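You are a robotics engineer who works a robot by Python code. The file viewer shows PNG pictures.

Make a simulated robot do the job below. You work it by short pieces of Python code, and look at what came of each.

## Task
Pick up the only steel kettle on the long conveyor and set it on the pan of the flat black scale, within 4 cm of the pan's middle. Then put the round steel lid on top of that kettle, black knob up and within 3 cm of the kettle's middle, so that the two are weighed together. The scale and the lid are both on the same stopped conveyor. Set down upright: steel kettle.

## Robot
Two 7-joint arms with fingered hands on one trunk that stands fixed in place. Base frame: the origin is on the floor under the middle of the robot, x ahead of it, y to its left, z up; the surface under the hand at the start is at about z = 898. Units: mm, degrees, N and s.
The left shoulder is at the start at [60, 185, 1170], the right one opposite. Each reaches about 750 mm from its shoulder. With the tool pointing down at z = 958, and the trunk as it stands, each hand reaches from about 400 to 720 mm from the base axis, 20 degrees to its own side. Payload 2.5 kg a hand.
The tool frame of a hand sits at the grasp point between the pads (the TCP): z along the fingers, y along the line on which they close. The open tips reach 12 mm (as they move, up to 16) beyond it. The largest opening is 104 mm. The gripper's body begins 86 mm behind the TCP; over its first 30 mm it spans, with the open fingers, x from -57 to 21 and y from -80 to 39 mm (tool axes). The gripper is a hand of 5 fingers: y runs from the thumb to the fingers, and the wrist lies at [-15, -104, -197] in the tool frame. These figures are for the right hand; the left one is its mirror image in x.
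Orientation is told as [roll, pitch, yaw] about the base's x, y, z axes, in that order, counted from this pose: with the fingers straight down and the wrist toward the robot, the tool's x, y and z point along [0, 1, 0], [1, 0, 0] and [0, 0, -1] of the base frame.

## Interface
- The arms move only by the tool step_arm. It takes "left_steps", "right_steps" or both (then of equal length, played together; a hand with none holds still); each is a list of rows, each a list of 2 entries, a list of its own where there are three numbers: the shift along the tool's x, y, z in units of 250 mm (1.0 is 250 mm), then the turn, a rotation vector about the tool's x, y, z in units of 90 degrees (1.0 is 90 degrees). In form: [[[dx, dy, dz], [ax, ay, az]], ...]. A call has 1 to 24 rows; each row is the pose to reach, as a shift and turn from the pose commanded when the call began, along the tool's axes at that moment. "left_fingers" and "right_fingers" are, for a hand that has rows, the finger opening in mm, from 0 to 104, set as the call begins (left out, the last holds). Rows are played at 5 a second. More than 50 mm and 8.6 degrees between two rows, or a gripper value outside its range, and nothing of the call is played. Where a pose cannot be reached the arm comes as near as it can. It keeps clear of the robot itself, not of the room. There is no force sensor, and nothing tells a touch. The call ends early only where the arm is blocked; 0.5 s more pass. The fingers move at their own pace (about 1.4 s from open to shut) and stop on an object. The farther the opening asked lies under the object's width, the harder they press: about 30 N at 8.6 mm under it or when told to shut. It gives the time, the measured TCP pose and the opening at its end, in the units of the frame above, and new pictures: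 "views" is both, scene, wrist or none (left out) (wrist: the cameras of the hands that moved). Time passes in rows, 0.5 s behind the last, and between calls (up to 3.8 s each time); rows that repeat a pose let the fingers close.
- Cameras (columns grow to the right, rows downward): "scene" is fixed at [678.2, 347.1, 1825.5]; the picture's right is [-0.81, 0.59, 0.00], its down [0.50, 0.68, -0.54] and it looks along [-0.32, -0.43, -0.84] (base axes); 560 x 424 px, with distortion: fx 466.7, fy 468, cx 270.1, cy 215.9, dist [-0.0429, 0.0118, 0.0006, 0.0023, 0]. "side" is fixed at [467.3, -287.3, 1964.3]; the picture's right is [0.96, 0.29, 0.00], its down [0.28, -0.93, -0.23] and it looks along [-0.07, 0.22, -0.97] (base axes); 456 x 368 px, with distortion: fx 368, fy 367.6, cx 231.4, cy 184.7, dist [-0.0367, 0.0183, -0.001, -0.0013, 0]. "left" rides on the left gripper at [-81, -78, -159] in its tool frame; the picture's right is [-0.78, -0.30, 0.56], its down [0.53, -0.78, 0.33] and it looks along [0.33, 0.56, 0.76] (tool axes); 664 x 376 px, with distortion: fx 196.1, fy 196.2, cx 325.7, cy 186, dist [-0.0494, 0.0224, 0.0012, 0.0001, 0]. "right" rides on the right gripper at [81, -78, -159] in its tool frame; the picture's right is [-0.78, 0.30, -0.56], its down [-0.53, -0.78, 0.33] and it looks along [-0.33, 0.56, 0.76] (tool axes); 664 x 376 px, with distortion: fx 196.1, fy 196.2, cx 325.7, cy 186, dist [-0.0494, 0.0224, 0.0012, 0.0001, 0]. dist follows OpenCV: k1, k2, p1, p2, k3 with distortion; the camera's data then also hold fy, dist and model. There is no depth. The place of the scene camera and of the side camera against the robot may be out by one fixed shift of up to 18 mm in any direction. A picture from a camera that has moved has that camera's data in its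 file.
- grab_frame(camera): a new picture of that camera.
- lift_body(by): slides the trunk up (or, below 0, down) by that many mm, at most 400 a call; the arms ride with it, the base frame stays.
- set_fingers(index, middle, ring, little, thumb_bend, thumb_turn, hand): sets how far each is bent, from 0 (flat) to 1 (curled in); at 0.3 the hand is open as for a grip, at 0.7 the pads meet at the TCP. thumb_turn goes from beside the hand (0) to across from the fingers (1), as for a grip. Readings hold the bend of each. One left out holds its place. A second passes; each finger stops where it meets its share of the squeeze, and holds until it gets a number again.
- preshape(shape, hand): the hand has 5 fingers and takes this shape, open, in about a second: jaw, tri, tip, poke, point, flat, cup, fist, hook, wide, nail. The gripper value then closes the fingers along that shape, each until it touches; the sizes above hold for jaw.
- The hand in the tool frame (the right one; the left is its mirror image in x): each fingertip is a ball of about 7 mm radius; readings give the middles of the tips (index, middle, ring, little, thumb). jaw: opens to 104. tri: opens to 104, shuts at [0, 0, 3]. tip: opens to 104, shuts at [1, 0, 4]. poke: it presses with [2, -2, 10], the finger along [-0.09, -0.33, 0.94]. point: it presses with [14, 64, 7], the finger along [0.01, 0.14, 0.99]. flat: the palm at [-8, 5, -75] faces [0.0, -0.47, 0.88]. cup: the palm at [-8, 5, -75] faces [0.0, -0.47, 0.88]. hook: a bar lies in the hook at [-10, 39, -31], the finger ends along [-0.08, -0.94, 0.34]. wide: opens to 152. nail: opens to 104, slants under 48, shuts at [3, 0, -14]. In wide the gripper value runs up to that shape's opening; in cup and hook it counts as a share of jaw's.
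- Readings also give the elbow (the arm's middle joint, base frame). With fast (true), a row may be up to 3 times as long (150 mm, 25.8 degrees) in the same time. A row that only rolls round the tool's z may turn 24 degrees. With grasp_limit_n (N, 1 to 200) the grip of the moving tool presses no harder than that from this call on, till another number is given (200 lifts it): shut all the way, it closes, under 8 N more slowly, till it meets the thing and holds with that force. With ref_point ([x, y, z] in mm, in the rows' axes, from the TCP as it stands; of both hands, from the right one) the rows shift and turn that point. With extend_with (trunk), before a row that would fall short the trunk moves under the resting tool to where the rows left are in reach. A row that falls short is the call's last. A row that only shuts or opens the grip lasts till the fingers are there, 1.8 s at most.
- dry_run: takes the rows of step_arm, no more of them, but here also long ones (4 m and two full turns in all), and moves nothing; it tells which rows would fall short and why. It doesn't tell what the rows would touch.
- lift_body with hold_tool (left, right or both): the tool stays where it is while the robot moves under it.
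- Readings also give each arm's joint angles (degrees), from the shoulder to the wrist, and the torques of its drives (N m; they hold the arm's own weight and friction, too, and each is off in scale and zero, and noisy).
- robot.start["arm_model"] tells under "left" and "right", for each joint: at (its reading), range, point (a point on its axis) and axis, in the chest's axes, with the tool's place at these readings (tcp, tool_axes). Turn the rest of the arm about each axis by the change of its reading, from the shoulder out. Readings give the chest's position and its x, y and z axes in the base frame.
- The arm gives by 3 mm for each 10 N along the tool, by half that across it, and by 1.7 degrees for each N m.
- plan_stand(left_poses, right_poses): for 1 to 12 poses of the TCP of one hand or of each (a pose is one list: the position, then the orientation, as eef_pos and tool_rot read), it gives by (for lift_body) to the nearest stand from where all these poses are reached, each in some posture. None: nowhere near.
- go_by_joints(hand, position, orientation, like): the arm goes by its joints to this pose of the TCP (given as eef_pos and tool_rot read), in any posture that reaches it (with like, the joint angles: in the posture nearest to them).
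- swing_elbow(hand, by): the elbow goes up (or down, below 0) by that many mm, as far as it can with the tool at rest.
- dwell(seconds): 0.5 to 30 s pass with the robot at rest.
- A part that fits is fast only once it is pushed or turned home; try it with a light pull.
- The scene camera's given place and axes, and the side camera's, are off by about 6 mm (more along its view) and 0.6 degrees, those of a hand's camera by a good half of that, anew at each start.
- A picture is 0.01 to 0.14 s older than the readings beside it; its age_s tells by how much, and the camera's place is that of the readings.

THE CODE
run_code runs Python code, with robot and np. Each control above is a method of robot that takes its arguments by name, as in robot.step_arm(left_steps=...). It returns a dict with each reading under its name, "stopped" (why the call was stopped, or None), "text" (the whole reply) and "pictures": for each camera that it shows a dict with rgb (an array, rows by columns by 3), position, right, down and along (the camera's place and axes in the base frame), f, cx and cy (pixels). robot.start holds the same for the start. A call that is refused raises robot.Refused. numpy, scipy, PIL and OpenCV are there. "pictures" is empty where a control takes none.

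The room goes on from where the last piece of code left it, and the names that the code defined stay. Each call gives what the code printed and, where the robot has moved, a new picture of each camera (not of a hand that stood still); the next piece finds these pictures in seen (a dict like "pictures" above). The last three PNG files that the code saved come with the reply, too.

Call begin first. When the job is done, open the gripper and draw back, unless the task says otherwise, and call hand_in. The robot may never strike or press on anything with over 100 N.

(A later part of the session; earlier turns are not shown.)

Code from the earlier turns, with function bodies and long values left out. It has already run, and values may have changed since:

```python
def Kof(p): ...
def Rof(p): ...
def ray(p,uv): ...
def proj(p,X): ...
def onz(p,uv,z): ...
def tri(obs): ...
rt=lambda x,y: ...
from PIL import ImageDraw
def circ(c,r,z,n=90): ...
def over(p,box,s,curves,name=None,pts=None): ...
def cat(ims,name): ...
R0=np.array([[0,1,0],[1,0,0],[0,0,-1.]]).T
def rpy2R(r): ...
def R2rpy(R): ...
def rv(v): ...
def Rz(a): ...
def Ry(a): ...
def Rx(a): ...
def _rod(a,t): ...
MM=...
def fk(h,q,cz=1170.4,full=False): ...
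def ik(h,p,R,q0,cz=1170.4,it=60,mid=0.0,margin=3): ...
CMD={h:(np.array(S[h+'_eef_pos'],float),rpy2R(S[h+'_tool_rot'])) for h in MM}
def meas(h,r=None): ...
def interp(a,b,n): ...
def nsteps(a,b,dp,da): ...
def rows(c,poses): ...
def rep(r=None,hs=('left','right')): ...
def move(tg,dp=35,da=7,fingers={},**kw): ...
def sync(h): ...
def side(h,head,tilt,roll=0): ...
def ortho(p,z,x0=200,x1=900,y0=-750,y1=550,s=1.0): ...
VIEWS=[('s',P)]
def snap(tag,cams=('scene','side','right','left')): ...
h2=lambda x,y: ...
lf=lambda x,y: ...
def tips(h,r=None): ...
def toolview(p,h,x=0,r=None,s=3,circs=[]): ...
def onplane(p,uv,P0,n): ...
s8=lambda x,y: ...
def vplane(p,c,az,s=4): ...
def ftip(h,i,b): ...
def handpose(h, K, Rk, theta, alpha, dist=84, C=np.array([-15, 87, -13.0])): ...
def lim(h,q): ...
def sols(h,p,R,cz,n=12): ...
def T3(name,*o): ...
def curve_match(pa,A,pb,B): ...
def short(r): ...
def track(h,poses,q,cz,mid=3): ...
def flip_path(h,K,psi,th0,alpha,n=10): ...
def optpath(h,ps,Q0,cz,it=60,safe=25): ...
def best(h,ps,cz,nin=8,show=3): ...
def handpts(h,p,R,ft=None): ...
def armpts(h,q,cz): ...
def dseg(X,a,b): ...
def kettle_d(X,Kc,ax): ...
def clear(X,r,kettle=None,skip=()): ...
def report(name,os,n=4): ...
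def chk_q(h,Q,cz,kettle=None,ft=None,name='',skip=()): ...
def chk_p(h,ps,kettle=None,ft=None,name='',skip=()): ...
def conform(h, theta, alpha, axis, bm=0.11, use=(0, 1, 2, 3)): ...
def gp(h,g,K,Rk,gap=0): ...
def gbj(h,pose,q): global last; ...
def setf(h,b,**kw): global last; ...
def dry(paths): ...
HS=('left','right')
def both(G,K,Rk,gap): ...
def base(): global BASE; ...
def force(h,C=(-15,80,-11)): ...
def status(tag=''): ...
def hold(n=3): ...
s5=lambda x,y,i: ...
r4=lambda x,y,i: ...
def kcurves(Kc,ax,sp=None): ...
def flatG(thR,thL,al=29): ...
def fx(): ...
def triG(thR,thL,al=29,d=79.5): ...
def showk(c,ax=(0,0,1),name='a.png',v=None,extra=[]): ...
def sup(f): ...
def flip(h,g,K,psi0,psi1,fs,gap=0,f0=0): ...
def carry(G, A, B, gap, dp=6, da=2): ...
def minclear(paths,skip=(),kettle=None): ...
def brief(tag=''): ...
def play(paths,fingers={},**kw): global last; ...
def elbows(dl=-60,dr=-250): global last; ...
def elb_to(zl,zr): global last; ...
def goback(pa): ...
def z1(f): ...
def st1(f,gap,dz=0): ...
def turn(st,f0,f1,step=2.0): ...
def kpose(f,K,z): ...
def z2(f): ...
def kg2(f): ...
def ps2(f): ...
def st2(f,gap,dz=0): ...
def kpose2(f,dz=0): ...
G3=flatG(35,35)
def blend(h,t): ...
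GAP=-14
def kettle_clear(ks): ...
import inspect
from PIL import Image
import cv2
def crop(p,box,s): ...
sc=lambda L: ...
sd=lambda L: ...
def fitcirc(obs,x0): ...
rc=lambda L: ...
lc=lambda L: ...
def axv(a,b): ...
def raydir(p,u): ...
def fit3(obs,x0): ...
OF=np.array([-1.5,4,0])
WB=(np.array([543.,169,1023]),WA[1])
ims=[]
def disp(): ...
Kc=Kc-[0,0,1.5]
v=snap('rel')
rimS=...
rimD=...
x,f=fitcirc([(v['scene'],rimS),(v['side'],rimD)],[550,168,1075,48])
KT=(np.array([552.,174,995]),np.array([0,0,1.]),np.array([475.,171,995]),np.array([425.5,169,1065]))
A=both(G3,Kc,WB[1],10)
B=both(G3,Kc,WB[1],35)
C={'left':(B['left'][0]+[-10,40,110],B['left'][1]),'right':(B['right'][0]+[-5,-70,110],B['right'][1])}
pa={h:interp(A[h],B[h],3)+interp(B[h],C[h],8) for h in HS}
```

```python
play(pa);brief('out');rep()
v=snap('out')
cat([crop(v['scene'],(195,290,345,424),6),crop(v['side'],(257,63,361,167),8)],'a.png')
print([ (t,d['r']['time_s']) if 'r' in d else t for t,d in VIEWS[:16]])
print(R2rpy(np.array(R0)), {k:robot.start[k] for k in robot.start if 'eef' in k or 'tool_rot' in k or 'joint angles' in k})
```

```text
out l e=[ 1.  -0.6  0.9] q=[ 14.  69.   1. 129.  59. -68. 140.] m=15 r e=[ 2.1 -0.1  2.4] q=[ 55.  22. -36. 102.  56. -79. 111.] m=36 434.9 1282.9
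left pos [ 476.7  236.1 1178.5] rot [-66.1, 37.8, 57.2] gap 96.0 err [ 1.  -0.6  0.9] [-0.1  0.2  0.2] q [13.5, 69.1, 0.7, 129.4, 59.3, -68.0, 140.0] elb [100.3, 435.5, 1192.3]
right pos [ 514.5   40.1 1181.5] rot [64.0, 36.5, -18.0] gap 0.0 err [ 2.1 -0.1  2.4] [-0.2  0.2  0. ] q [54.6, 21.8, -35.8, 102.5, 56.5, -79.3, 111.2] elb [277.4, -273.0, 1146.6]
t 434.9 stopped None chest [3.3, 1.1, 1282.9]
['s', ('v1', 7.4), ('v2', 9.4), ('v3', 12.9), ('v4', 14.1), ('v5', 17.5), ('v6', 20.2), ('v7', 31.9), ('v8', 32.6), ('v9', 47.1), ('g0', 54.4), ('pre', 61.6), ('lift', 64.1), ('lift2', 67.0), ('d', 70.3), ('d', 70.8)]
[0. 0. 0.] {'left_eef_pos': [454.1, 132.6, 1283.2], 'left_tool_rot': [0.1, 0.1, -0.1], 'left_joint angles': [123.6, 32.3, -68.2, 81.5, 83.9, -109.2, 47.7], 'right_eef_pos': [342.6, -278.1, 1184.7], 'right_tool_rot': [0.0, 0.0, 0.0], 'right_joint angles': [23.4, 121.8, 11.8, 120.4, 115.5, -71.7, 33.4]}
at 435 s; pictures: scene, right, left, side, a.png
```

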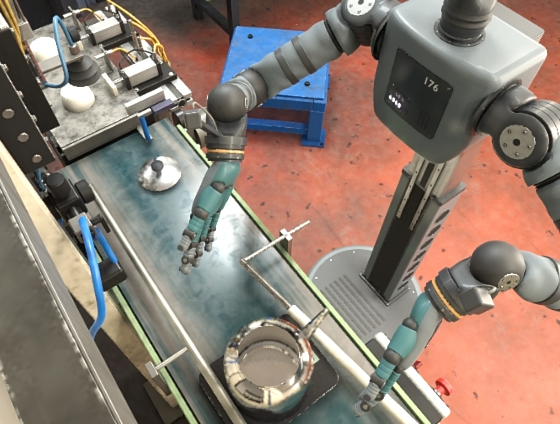

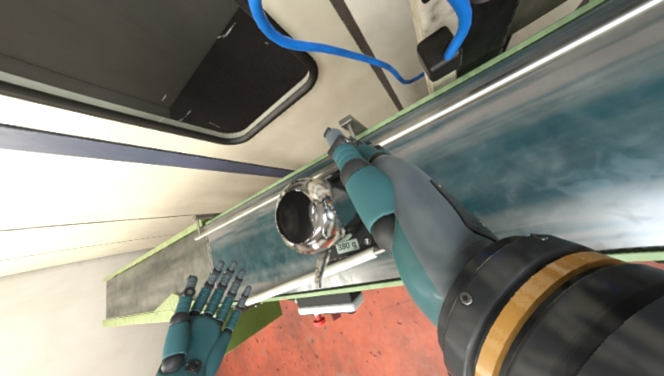

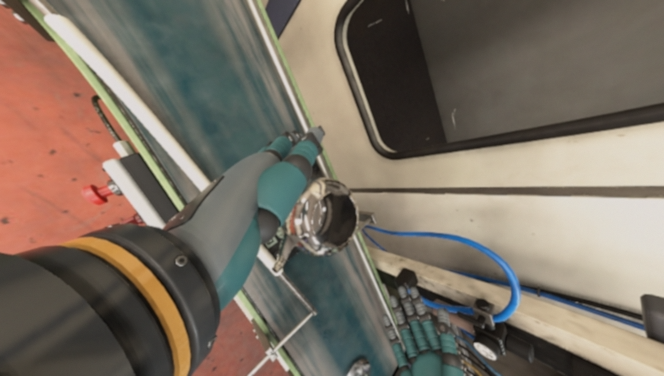

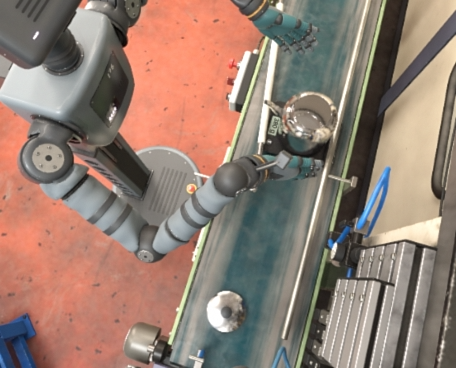

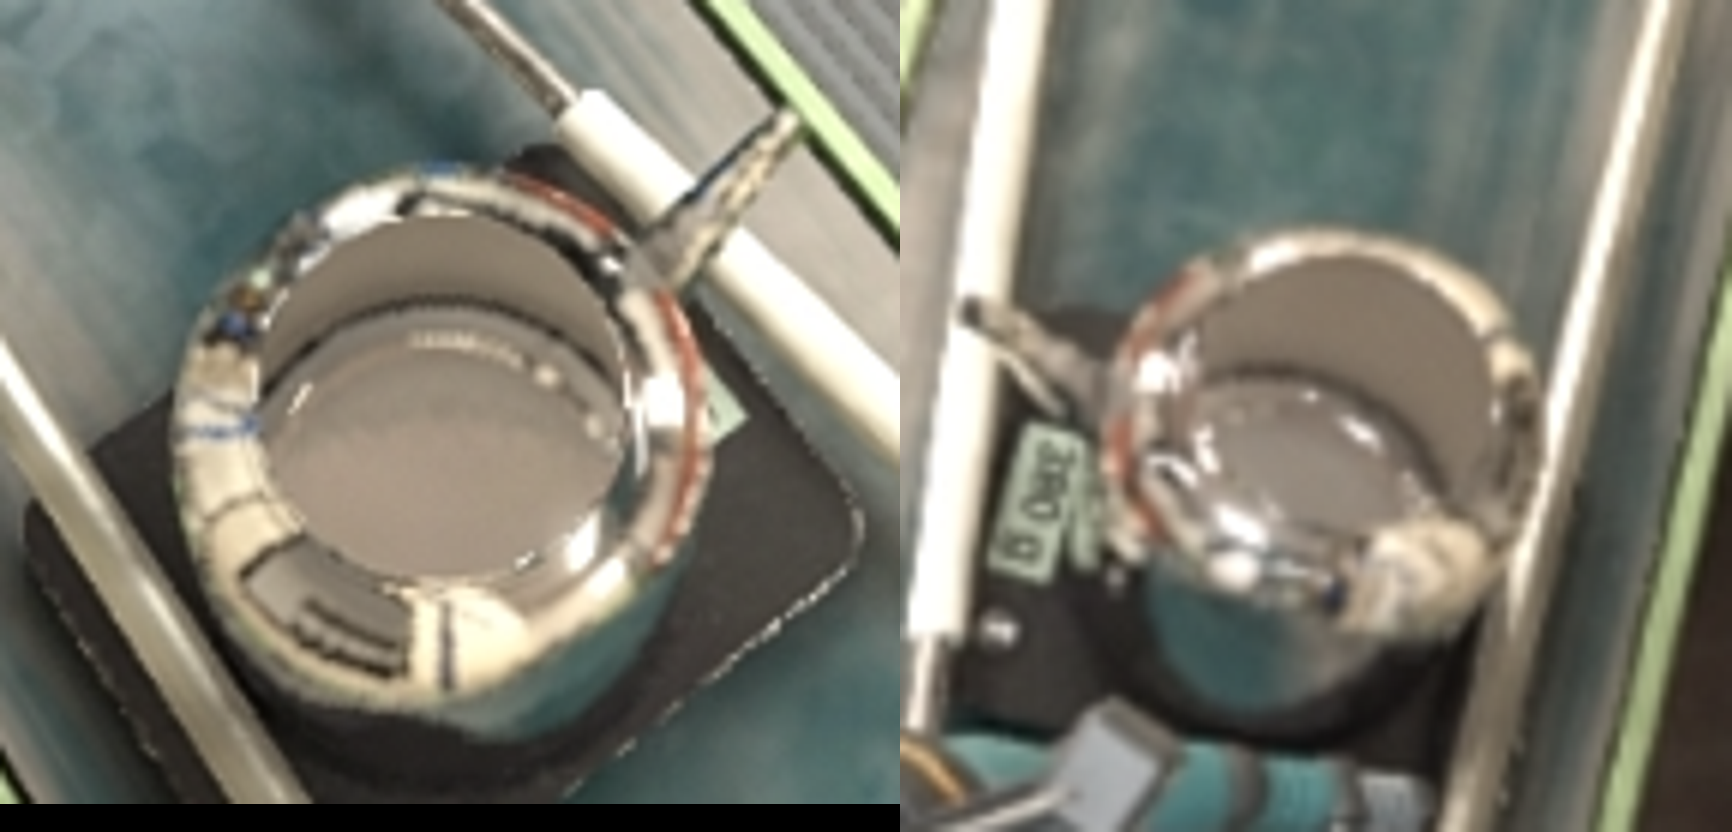

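```python
L0=np.array([482.,-381,925])
c=[]
for i,(t,d) in enumerate(VIEWS):
    for cam in ('right','left'):
        if cam in d:
            p=d[cam];w=L0-np.array(p['position']);dist=np.linalg.norm(w)
            if w@np.array(p['along'])>.5*dist:
                u=proj(p,L0[None])[0]
                if 40<u[0]<624 and 30<u[1]<346:c.append((round(dist),i,cam,u.round(0).astype(int).tolist(),round(np.degrees(np.arcsin(-w[2]/dist)))))
c.sort();print(c[:40])
sel=[];
for e in c:
    if all(np.linalg.norm(np.array(VIEWS[e[1]][1][e[2]]['position'])-np.array(VIEWS[o[1]][1][o[2]]['position']))>50 for o in sel):sel.append(e)
print(sel[:12])
ims=[crop(VIEWS[i][1][cam],(u[0]-60,u[1]-60,u[0]+60,u[1]+60),3) for _,i,cam,u,_ in sel[:10]]
cat(ims[:5],'a.png');cat(ims[5:],'b.png')
```

```text
[(270, 9, 'right', [562, 133], 71), (276, 40, 'right', [510, 107], 58), (278, 35, 'right', [592, 107], 60), (286, 11, 'right', [593, 108], 64), (286, 27, 'right', [622, 88], 57), (287, 58, 'right', [406, 61], 65), (294, 52, 'right', [409, 52], 63), (296, 48, 'right', [452, 113], 36), (299, 12, 'right', [583, 117], 66), (300, 13, 'right', [582, 117], 66), (302, 47, 'right', [445, 105], 43), (305, 46, 'right', [458, 98], 52), (307, 51, 'right', [404, 51], 64), (308, 2, 'right', [453, 245], 63), (309, 59, 'right', [450, 118], 38), (323, 67, 'right', [415, 93], 55), (324, 69, 'right', [503, 107], 64), (326, 60, 'right', [452, 101], 35), (328, 65, 'right', [419, 83], 73), (333, 3, 'right', [478, 215], 53), (333, 4, 'right', [478, 215], 53), (333, 5, 'right', [478, 215], 53), (333, 6, 'right', [478, 215], 53), (333, 49, 'right', [445, 99], 56), (340, 61, 'right', [445, 109], 54), (340, 66, 'right', [449, 139], 66), (342, 64, 'right', [417, 82], 73), (343, 68, 'right', [422, 90], 55), (344, 50, 'right',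 [417, 79], 74), (347, 24, 'right', [504, 179], 54), (347, 25, 'right', [504, 179], 54), (347, 26, 'right', [504, 179], 54), (357, 62, 'right', [419, 85], 75), (357, 63, 'right', [419, 85], 75), (367, 70, 'right', [521, 123], 67), (404, 52, 'left', [401, 244], 38), (412, 46, 'left', [368, 267], 38), (412, 51, 'left', [400, 239], 39), (417, 58, 'left', [404, 242], 35), (421, 65, 'left', [381, 240], 46)]
[(270, 9, 'right', [562, 133], 71), (276, 40, 'right', [510, 107], 58), (286, 27, 'right', [622, 88], 57), (287, 58, 'right', [406, 61], 65), (296, 48, 'right', [452, 113], 36), (305, 46, 'right', [458, 98], 52), (308, 2, 'right', [453, 245], 63), (324, 69, 'right', [503, 107], 64), (328, 65, 'right', [419, 83], 73), (340, 66, 'right', [449, 139], 66), (343, 68, 'right', [422, 90], 55), (344, 50, 'right', [417, 79], 74)]
at 435 s; pictures: a.png, b.png
```

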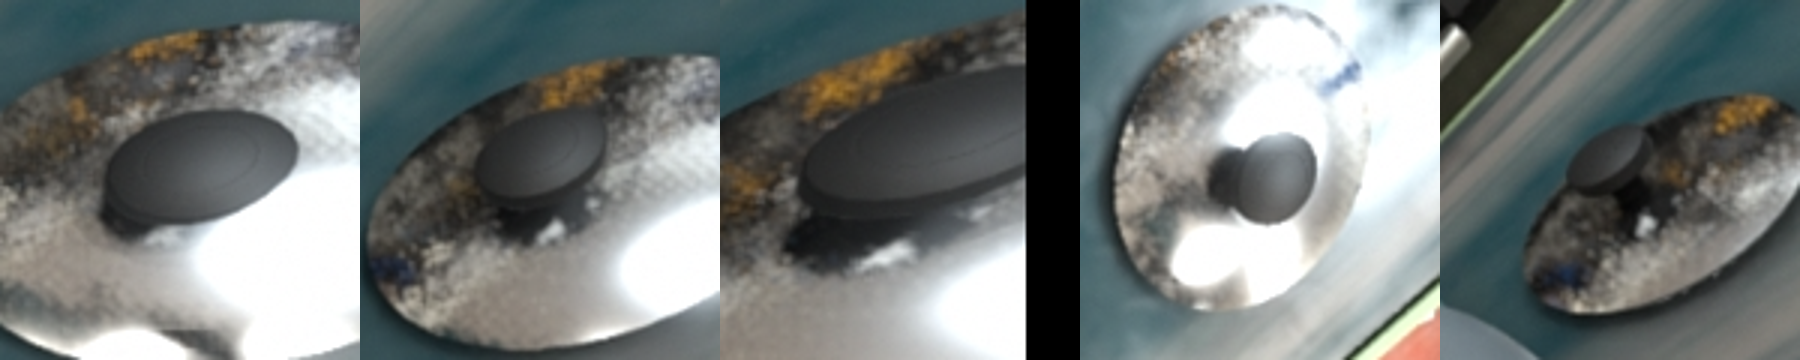

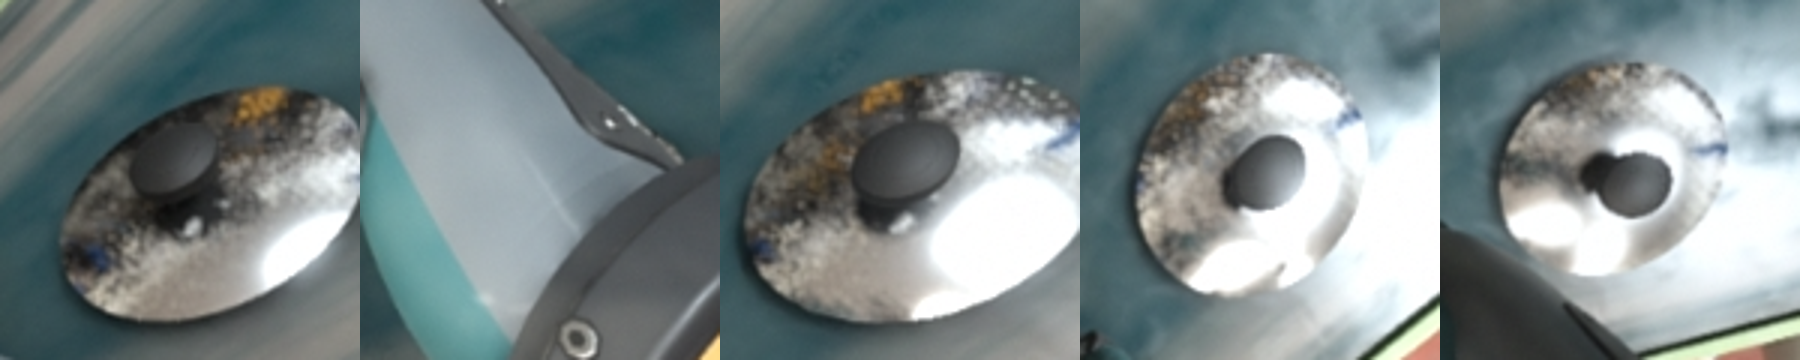

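```python
def look(p,C,w=70,s=4,curves=[],h=None):
    h=h or w
    o=np.array(p['position']);z=np.array(C,float)-o;D=np.linalg.norm(z);z/=D;x=np.cross(z,[0,0,1.]);x/=np.linalg.norm(x);y=np.cross(z,x)
    U,V=np.meshgrid(np.arange(-w,w,1/s),np.arange(-h,h,1/s));W=np.array(C)+U.ravel()[:,None]*x+V.ravel()[:,None]*y
    uv=proj(p,W).astype(np.float32)
    im=Image.fromarray(cv2.remap(np.asarray(p['rgb']).astype(np.uint8),uv[:,0].reshape(U.shape),uv[:,1].reshape(U.shape),cv2.INTER_CUBIC))
    d=ImageDraw.Draw(im);cols=['red','yellow','lime','cyan','magenta','orange','white']
    for i,c in enumerate(curves):
        q=c-o;q=q/(q@z)[:,None]*D;d.line([tuple(a) for a in np.c_[(q@x+w)*s,(q@y+h)*s]],fill=cols[i%7])
    return im
from PIL import ImageDraw
cv=[circ((482,-381),54,908),circ((482,-381),16,942)]
ims=[look(VIEWS[i][1]['right'],L0,65,4.5,cv,55) for i in (48,59,60,47,40,2)]
cat(ims[:3],'a.png');cat(ims[3:],'b.png')
```

```text
at 435 s; pictures: a.png, b.png
```

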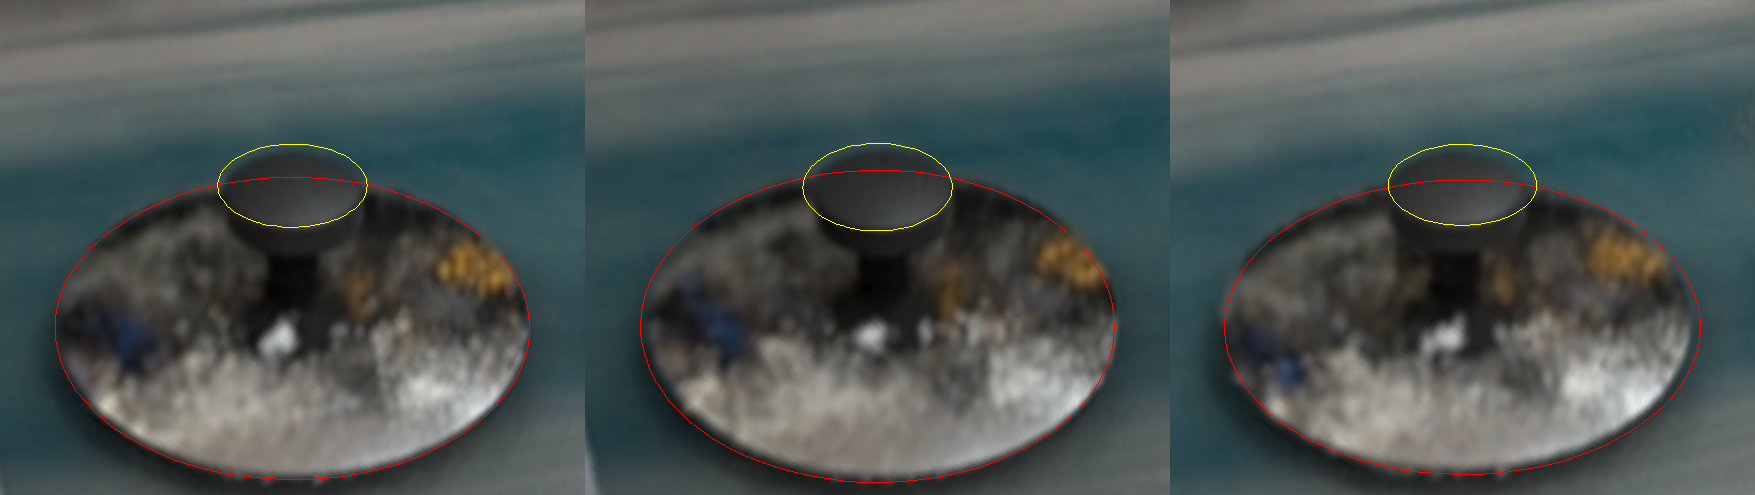

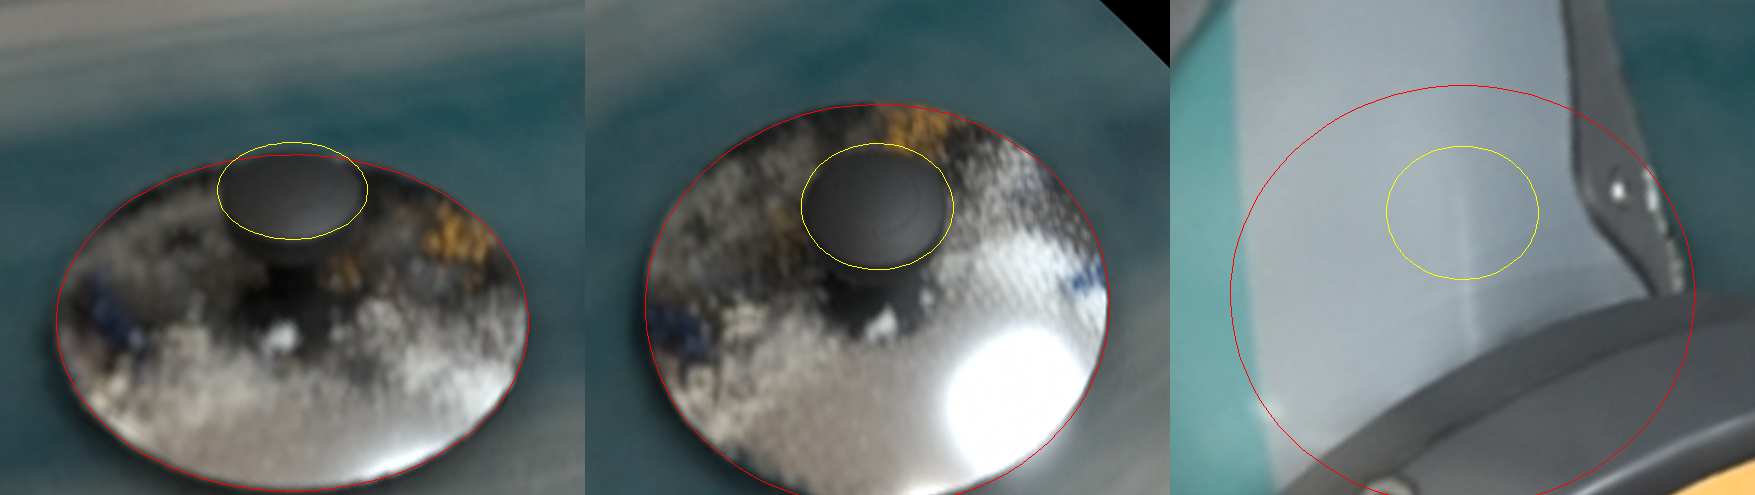

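```python
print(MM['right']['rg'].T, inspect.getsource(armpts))
cz=1282.
for y0,y1,tilt in ((-25,35,0),(-10,35,0),(0,45,0),(-35,20,0)):
    P=[(np.array([482.,-381,936]),Rz(y0)@R0),(np.array([482.,-381,1010]),Rz(y0)@R0),(np.array([500.,-150,1140]),Rz((y0+y1)/2-5)@R0),(np.array([552.,174,1140]),Rz(y1)@R0),(np.array([552.,174,1098]),Rz(y1)@R0)]
    ps=[P[0]]+interp(P[0],P[1],1)+interp(P[1],P[2],4)+interp(P[2],P[3],4)+interp(P[3],P[4],1)
    print(y0,y1);o=best('right',ps,cz,nin=6,show=2)
```

```text
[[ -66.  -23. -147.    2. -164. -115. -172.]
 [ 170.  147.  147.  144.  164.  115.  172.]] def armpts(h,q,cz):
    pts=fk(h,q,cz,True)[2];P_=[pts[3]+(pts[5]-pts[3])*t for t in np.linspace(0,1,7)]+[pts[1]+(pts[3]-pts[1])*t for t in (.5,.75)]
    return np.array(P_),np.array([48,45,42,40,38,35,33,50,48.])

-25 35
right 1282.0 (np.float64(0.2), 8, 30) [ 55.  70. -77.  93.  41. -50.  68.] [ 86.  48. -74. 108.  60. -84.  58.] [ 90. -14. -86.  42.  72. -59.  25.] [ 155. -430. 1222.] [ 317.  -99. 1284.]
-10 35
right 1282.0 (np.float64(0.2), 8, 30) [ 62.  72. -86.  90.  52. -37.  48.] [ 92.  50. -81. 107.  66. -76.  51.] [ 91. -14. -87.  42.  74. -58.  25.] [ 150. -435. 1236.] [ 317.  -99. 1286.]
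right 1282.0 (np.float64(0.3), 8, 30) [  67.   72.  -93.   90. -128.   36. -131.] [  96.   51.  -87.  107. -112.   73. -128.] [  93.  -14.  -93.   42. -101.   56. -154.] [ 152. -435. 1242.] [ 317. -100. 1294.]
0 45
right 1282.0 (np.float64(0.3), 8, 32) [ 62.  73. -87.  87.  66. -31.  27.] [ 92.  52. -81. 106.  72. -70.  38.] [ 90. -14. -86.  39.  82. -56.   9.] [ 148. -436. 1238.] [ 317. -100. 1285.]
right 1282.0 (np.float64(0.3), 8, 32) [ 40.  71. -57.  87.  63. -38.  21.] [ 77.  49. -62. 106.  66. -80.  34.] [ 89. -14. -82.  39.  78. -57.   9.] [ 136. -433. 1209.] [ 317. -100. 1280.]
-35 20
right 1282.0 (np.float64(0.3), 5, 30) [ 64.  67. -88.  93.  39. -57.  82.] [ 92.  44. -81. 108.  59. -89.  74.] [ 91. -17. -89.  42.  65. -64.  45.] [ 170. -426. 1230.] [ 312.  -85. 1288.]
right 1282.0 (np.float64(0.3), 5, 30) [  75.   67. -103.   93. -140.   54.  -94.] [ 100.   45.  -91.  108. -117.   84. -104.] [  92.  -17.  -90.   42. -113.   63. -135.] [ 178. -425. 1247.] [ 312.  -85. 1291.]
at 435 s; pictures: none, as the robot has not moved
```

```python
TR=(np.array([478.,-270,1060]),Rz(-15)@R0)
TL=(np.array([430.,400,1140]),Rz(-15)@CMD['left'][1])
n=16
pa={'right':interp(CMD['right'],TR,n),'left':interp(CMD['left'],TL,n)}
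print(nsteps(CMD['right'],TR,35,7))
minclear(pa,kettle=KT);r=dry(pa)
```

```text
11
right [('reg', 43), ('nozzle', 65), ('hoseA', 76), ('cup', 117)]
left [('kettle', 88), ('sleeve', 102), ('spout', 129), ('belt', 157)]
every row is in reach
left fingertips at the last pose, as now bent (base frame): [[484.0, 473.0, 1098.0], [478.0, 471.0, 1074.0], [456.0, 470.0, 1064.0], [421.0, 467.0, 1065.0], [471.0, 472.0, 1149.0]]
right fingertips at the last pose, as now bent (base frame): [[571.0, -284.0, 1082.0], [577.0, -307.0, 1080.0], [564.0, -328.0, 1084.0], [537.0, -343.0, 1097.0], [543.0, -246.0, 1107.0]]
at 435 s; pictures: scene, side
```

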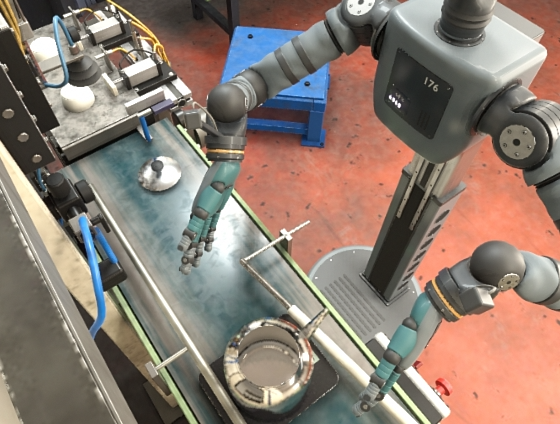

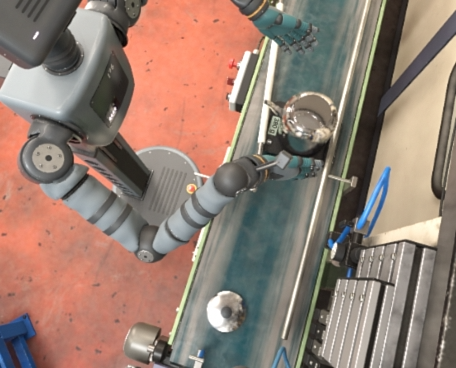

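```python
last=robot.preshape(shape='tri',hand='right');print(last['right_fingertips'],[ (k,last[k]) for k in last if 'right' in k and ('open' in k or 'grip' in k or 'bend' in k or 'gap' in k)])
minclear(pa,kettle=KT)
play(pa);brief('down');rep()
```

```text
[[9.0, 61.7, 1.6], [-8.8, 61.8, 3.8], [-24.9, -7.1, -51.1], [-37.3, -7.8, -55.8], [10.1, -52.1, 3.3]] [('right_finger_gap', 98.0), ('right_bend', [0.28, 0.28, 0.93, 0.92, 0.33, 0.92])]
right [('reg', 75), ('nozzle', 91), ('hoseA', 95), ('kettle', 107)]
left [('kettle', 88), ('sleeve', 102), ('spout', 129), ('belt', 157)]
down l e=[ 0.9 -0.8  0.1] q=[-12.  60.  40.  94.  94. -75.  72.] m=40 r e=[-1.1 -2.3 -0.1] q=[ 50.  62. -46. 114.  46. -83.  56.] m=30 439.5 1283.7
left pos [ 430.9  399.2 1140.1] rot [-66.7, 37.9, 41.6] gap 96.0 err [ 0.9 -0.8  0.1] [-0.4 -0.  -0.1] q [-12.1, 60.5, 39.6, 93.7, 94.3, -74.7, 71.6] elb [49.4, 423.8, 1157.9]
right pos [ 476.9 -272.3 1059.9] rot [-0.1, 0.4, -15.0] gap 96.5 err [-1.1 -2.3 -0.1] [0.  0.4 0. ] q [50.0, 62.2, -46.4, 113.9, 45.7, -82.8, 56.5] elb [173.2, -416.9, 1204.9]
t 439.5 stopped None chest [4.0, 0.8, 1283.7]
at 440 s; pictures: scene, right, left, side
```

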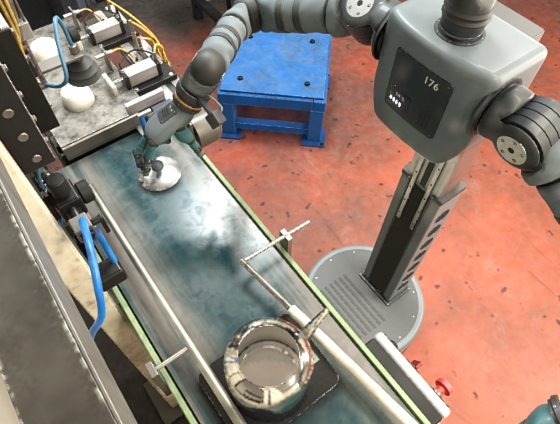

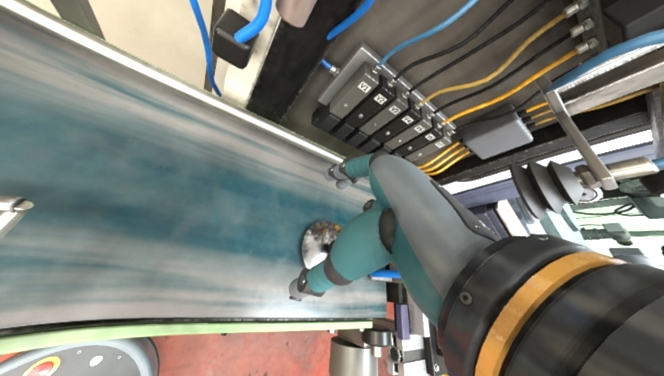

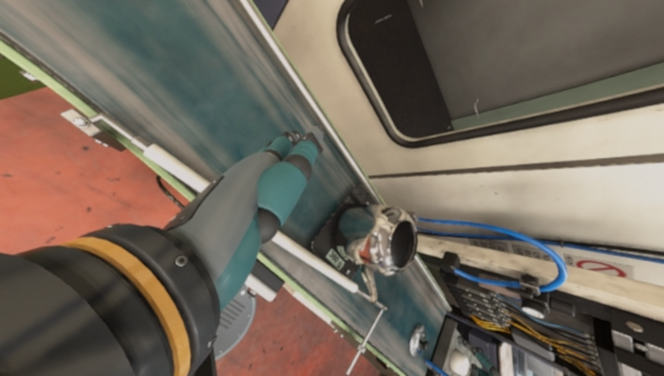

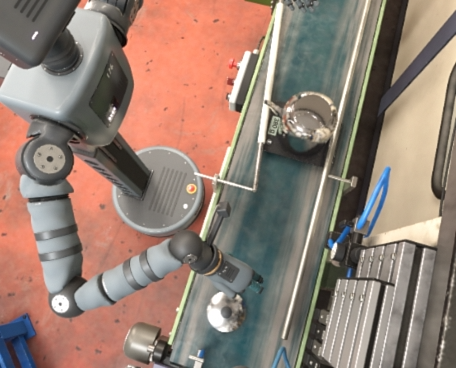

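```python
for g in (60,45,32,24,56):
    play({'right':[CMD['right']]*3},fingers={'right':g})
    print(g,last['right_finger_gap'],np.array(last['right_fingertips'])[[0,1,4]].tolist(),last['right_bend'])
```

```text
60 58.9 [[9.4, 36.3, 3.8], [-9.0, 37.7, 4.8], [0.4, -36.9, 2.3]] [0.47, 0.47, 0.95, 0.96, 0.48, 0.99]
45 44.7 [[8.3, 29.6, 3.2], [-9.3, 28.9, 4.4], [-0.3, -31.6, 2.9]] [0.53, 0.53, 0.95, 0.96, 0.53, 1.0]
32 30.4 [[9.2, 23.3, 3.5], [-9.2, 21.8, 5.1], [-0.1, -24.3, 3.0]] [0.57, 0.58, 0.95, 0.96, 0.58, 1.0]
24 24.9 [[9.3, 18.0, 4.1], [-9.1, 20.4, 4.7], [0.5, -20.8, 3.1]] [0.62, 0.61, 0.95, 0.96, 0.61, 1.0]
56 54.4 [[8.7, 34.9, 4.5], [-8.8, 34.8, 3.6], [0.0, -36.1, 2.6]] [0.49, 0.48, 0.95, 0.96, 0.5, 1.0]
at 448 s; pictures: scene, right, side
```

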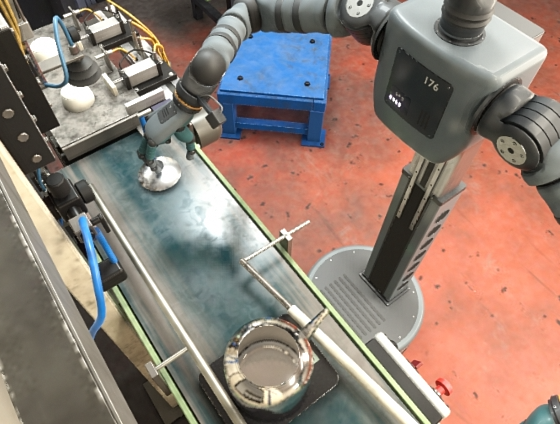

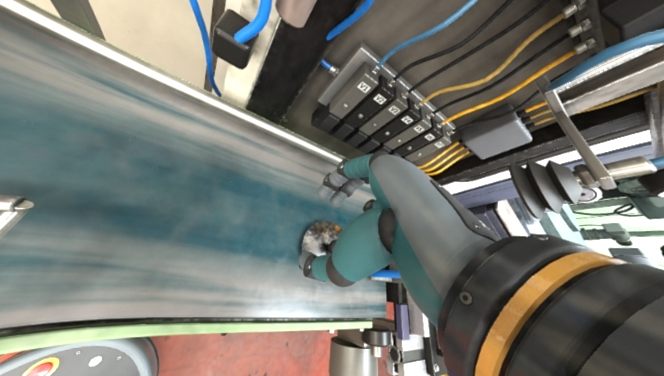

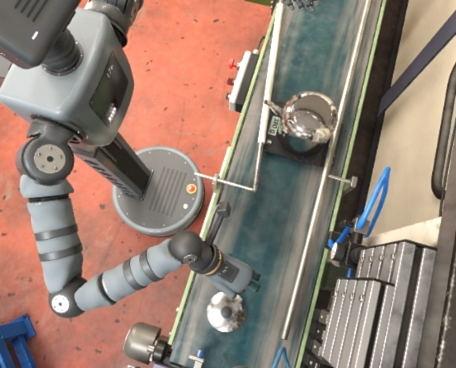

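```python
RL=Rz(-20)@R0
T=(np.array([482.,-381,985]),RL)
ps=interp(CMD['right'],T,7);minclear({'right':ps+[(np.array([482.,-381,938]),RL)]},skip=('lid','lidring'))
r=dry({'right':ps+[(np.array([482.,-381,938]),RL)]})
if 'every row is in reach' in r['text']:
    play({'right':ps+[T]});brief('above')
    v=snap('lid1')
    cv=[circ((482,-381),54,908),circ((482,-381),16,940),circ((482,-381),15.5,932)]
    cat([look(v['right'],L0,65,6,cv,65),look(v['left'],L0,130,3,cv,130)],'a.png')
```

```text
right [('belt', 26), ('peg', 81), ('cup', 82), ('farrail', 106)]
every row is in reach
right fingertips at the last pose, as now bent (base frame): [[516.0, -384.0, 934.0], [511.0, -402.0, 934.0], [466.0, -402.0, 993.0], [461.0, -413.0, 1000.0], [447.0, -369.0, 935.0]]
above l e=[ 1.5 -0.5  0.6] q=[-12.  61.  40.  94.  94. -75.  72.] m=40 r e=[ 0.  -1.  -0.8] q=[ 37.  71. -46.  98.  47. -59.  50.] m=46 450.2 1283.7
at 451 s; pictures: scene, right, side, a.png
```

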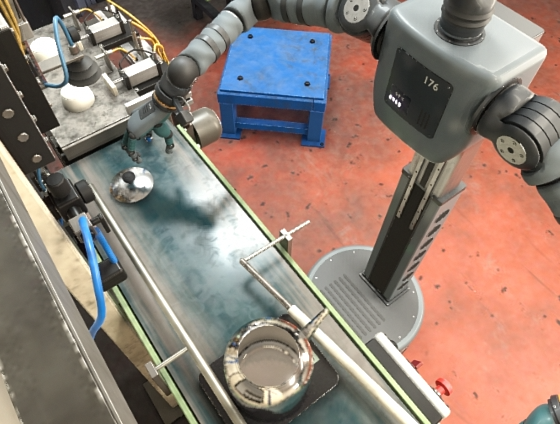

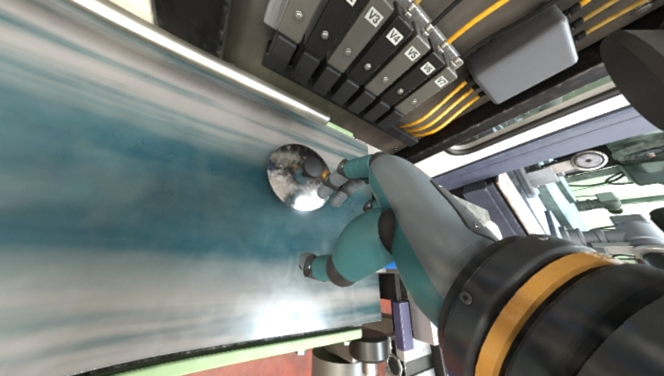

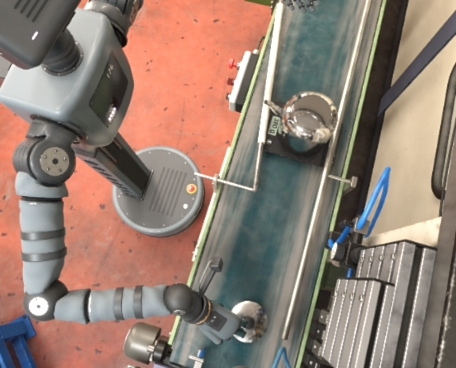

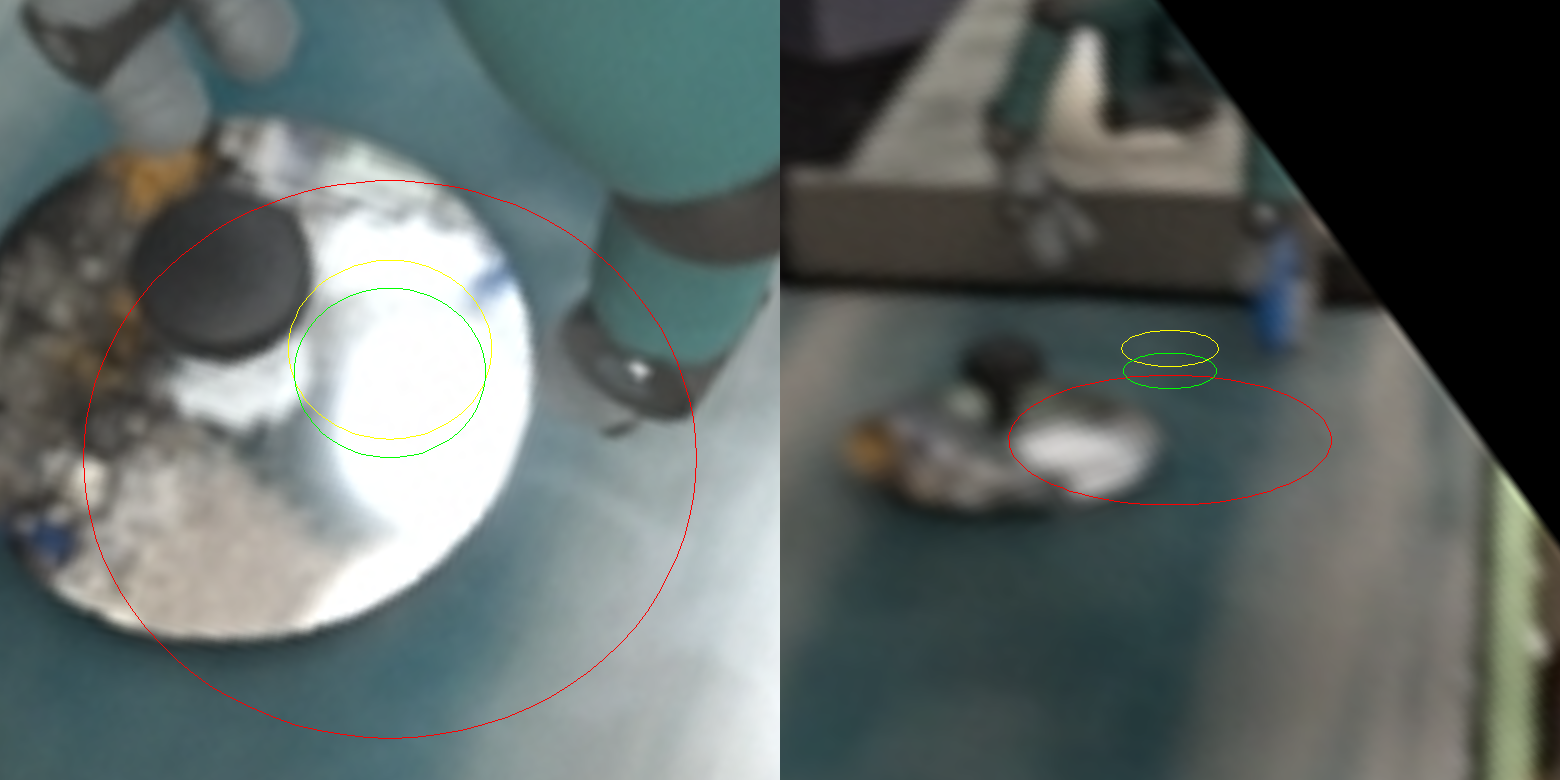

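```python
print(last['text'][:1500])
v0=v
last=robot.dwell(seconds=1.5)
v=snap('lid2')
cat([ortho(VIEWS[-3][1]['scene'],908,400,660,-520,-260,2.3),ortho(v0['scene'],908,400,660,-520,-260,2.3),ortho(v['scene'],908,400,660,-520,-260,2.3)],'a.png')
cat([ortho(v0['right'],908,440,640,-480,-280,3),ortho(v['right'],908,440,640,-480,-280,3),ortho(v['right'],940,440,640,-480,-280,3)],'b.png')
```

```text
time_s: 450.2
left_eef_pos: [431.5, 399.5, 1140.6]
left_tool_rot: [-66.5, 37.8, 41.8]
left_finger_gap: 96.0
left_shape: flat
left_bend: [0.0, 0.0, 0.0, 0.0, 0.71, 0.0]
left_fingertips: [[-12.3, 96.5, -24.8], [10.1, 106.1, -19.7], [31.8, 98.0, -24.2], [55.0, 75.7, -36.7], [-40.1, 56.1, -46.9]]
left_joint angles: [-12.1, 60.6, 39.6, 93.6, 94.3, -74.8, 71.7]
left_joint torques: [3.75, 9.59, 5.4, 1.2, 0.53, 0.67, -0.19]
left_elbow: [47.9, 426.5, 1160.5]
right_eef_pos: [482.0, -382.0, 984.2]
right_tool_rot: [0.1, 0.4, -19.8]
right_finger_gap: 54.3
right_shape: tri
right_bend: [0.49, 0.48, 0.95, 0.96, 0.5, 1.0]
right_fingertips: [[8.7, 34.9, 4.5], [-8.8, 34.8, 3.6], [-25.0, -6.2, -55.2], [-36.8, -8.0, -62.0], [0.0, -36.1, 2.6]]
right_joint angles: [37.4, 70.8, -46.1, 97.6, 46.7, -58.6, 49.7]
right_joint torques: [7.57, 5.75, 6.34, 1.41, -0.37, 0.43, 0.0]
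right_elbow: [133.4, -434.4, 1210.0]
right joints allow a turn about the tool's z of: [120.0, -90.0]
trunk travel left (down, up): [-837.0, 13.0]
chest position: [4.2, 0.4, 1283.7]
chest axes: [[1.0, 0.0, -0.0026], [0.0, 1.0, -0.0003], [0.0026, 0.0003, 1.0]]
at 452 s; pictures: scene, side, a.png, b.png
```

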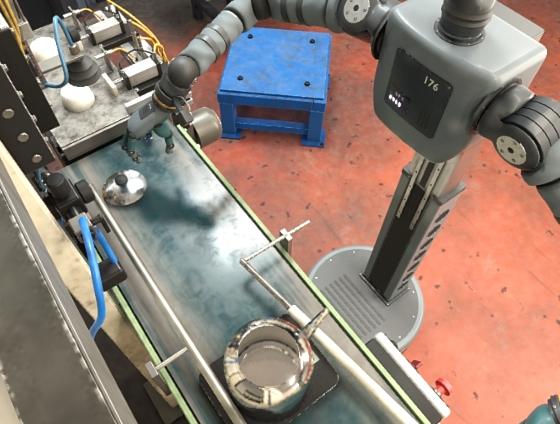

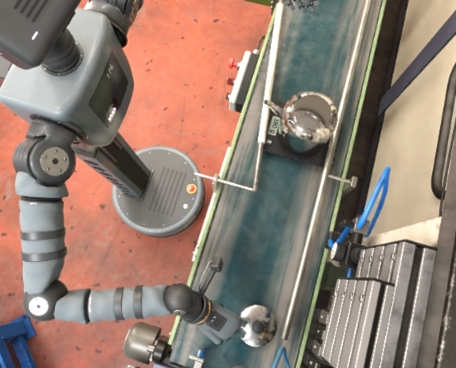

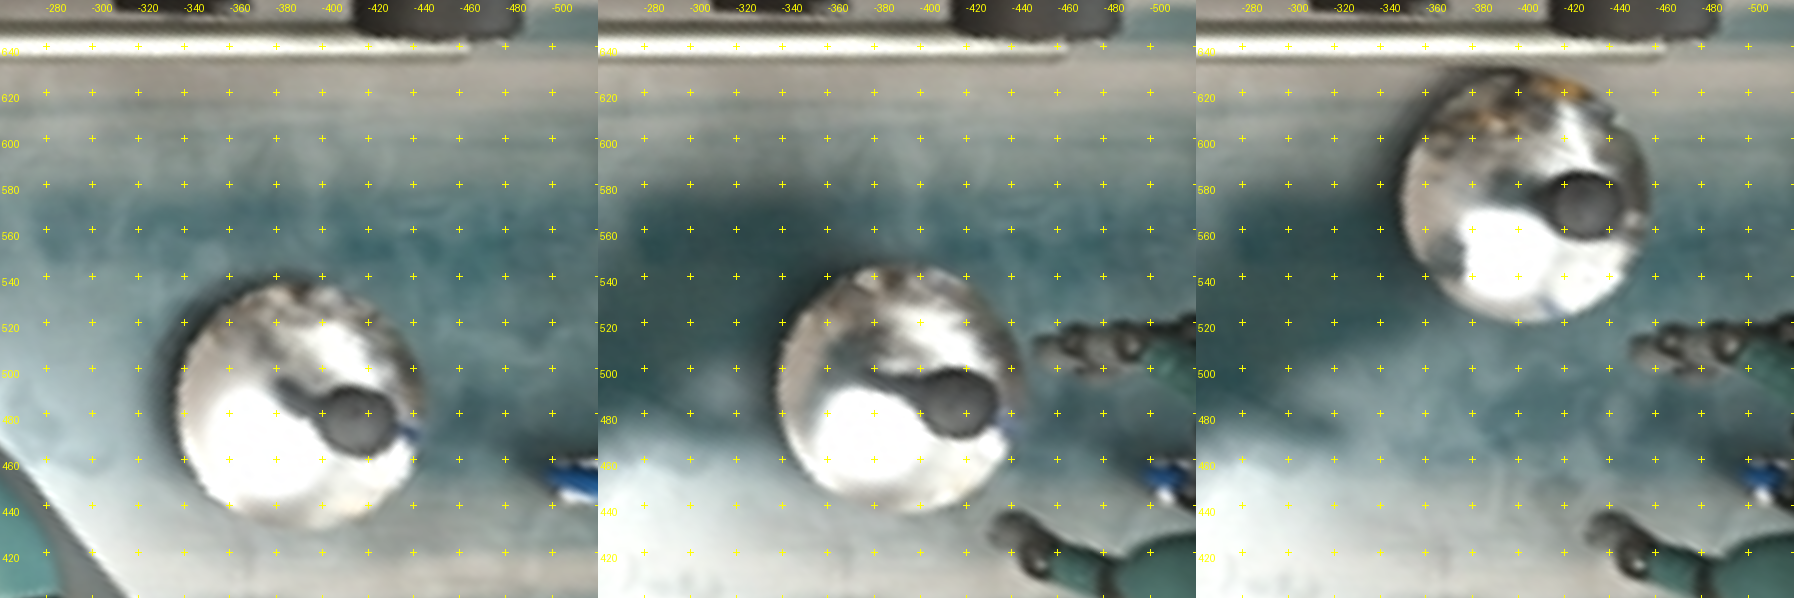

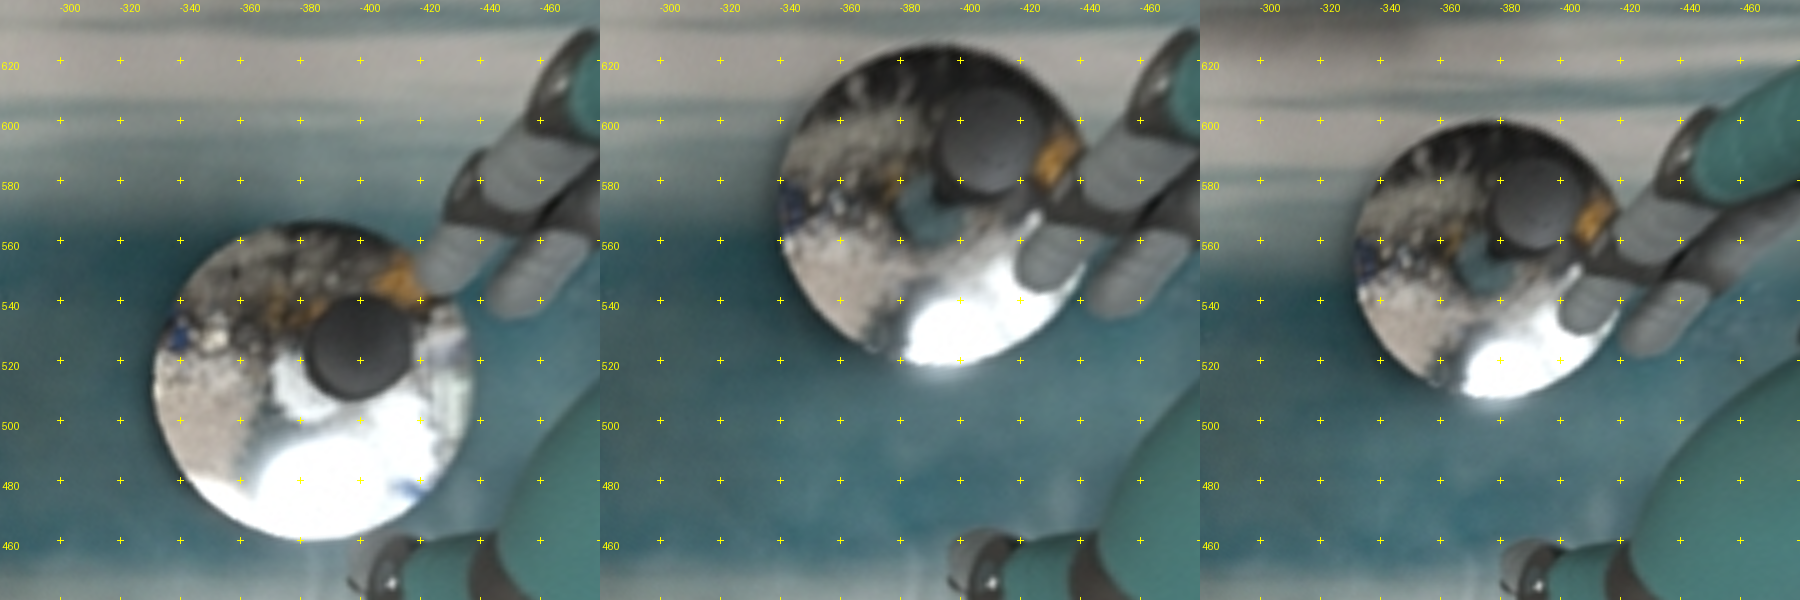

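```python
v1=v
last=robot.dwell(seconds=3)
v=snap('lid3')
LC=(572,-392)
cv=[circ(LC,54,908),circ(LC,16,940),circ(LC,15.5,932)]
C_=np.array([*LC,925.])
cvf=[c-OF for c in cv]
cat([look(v1['right'],C_,65,4.5,cv,65),look(v['right'],C_,65,4.5,cv,65),look(v['left'],C_,65,4.5,cv,65)],'a.png')
cat([look(v['scene'],C_,65,4.5,cvf,65),look(v['side'],C_,65,4.5,cvf,65)],'b.png')
cat([crop(v['scene'],(195,290,345,424),6),crop(v['side'],(257,63,361,167),8)],'c.png')
```

```text
at 455 s; pictures: scene, side, a.png, b.png, c.png
```

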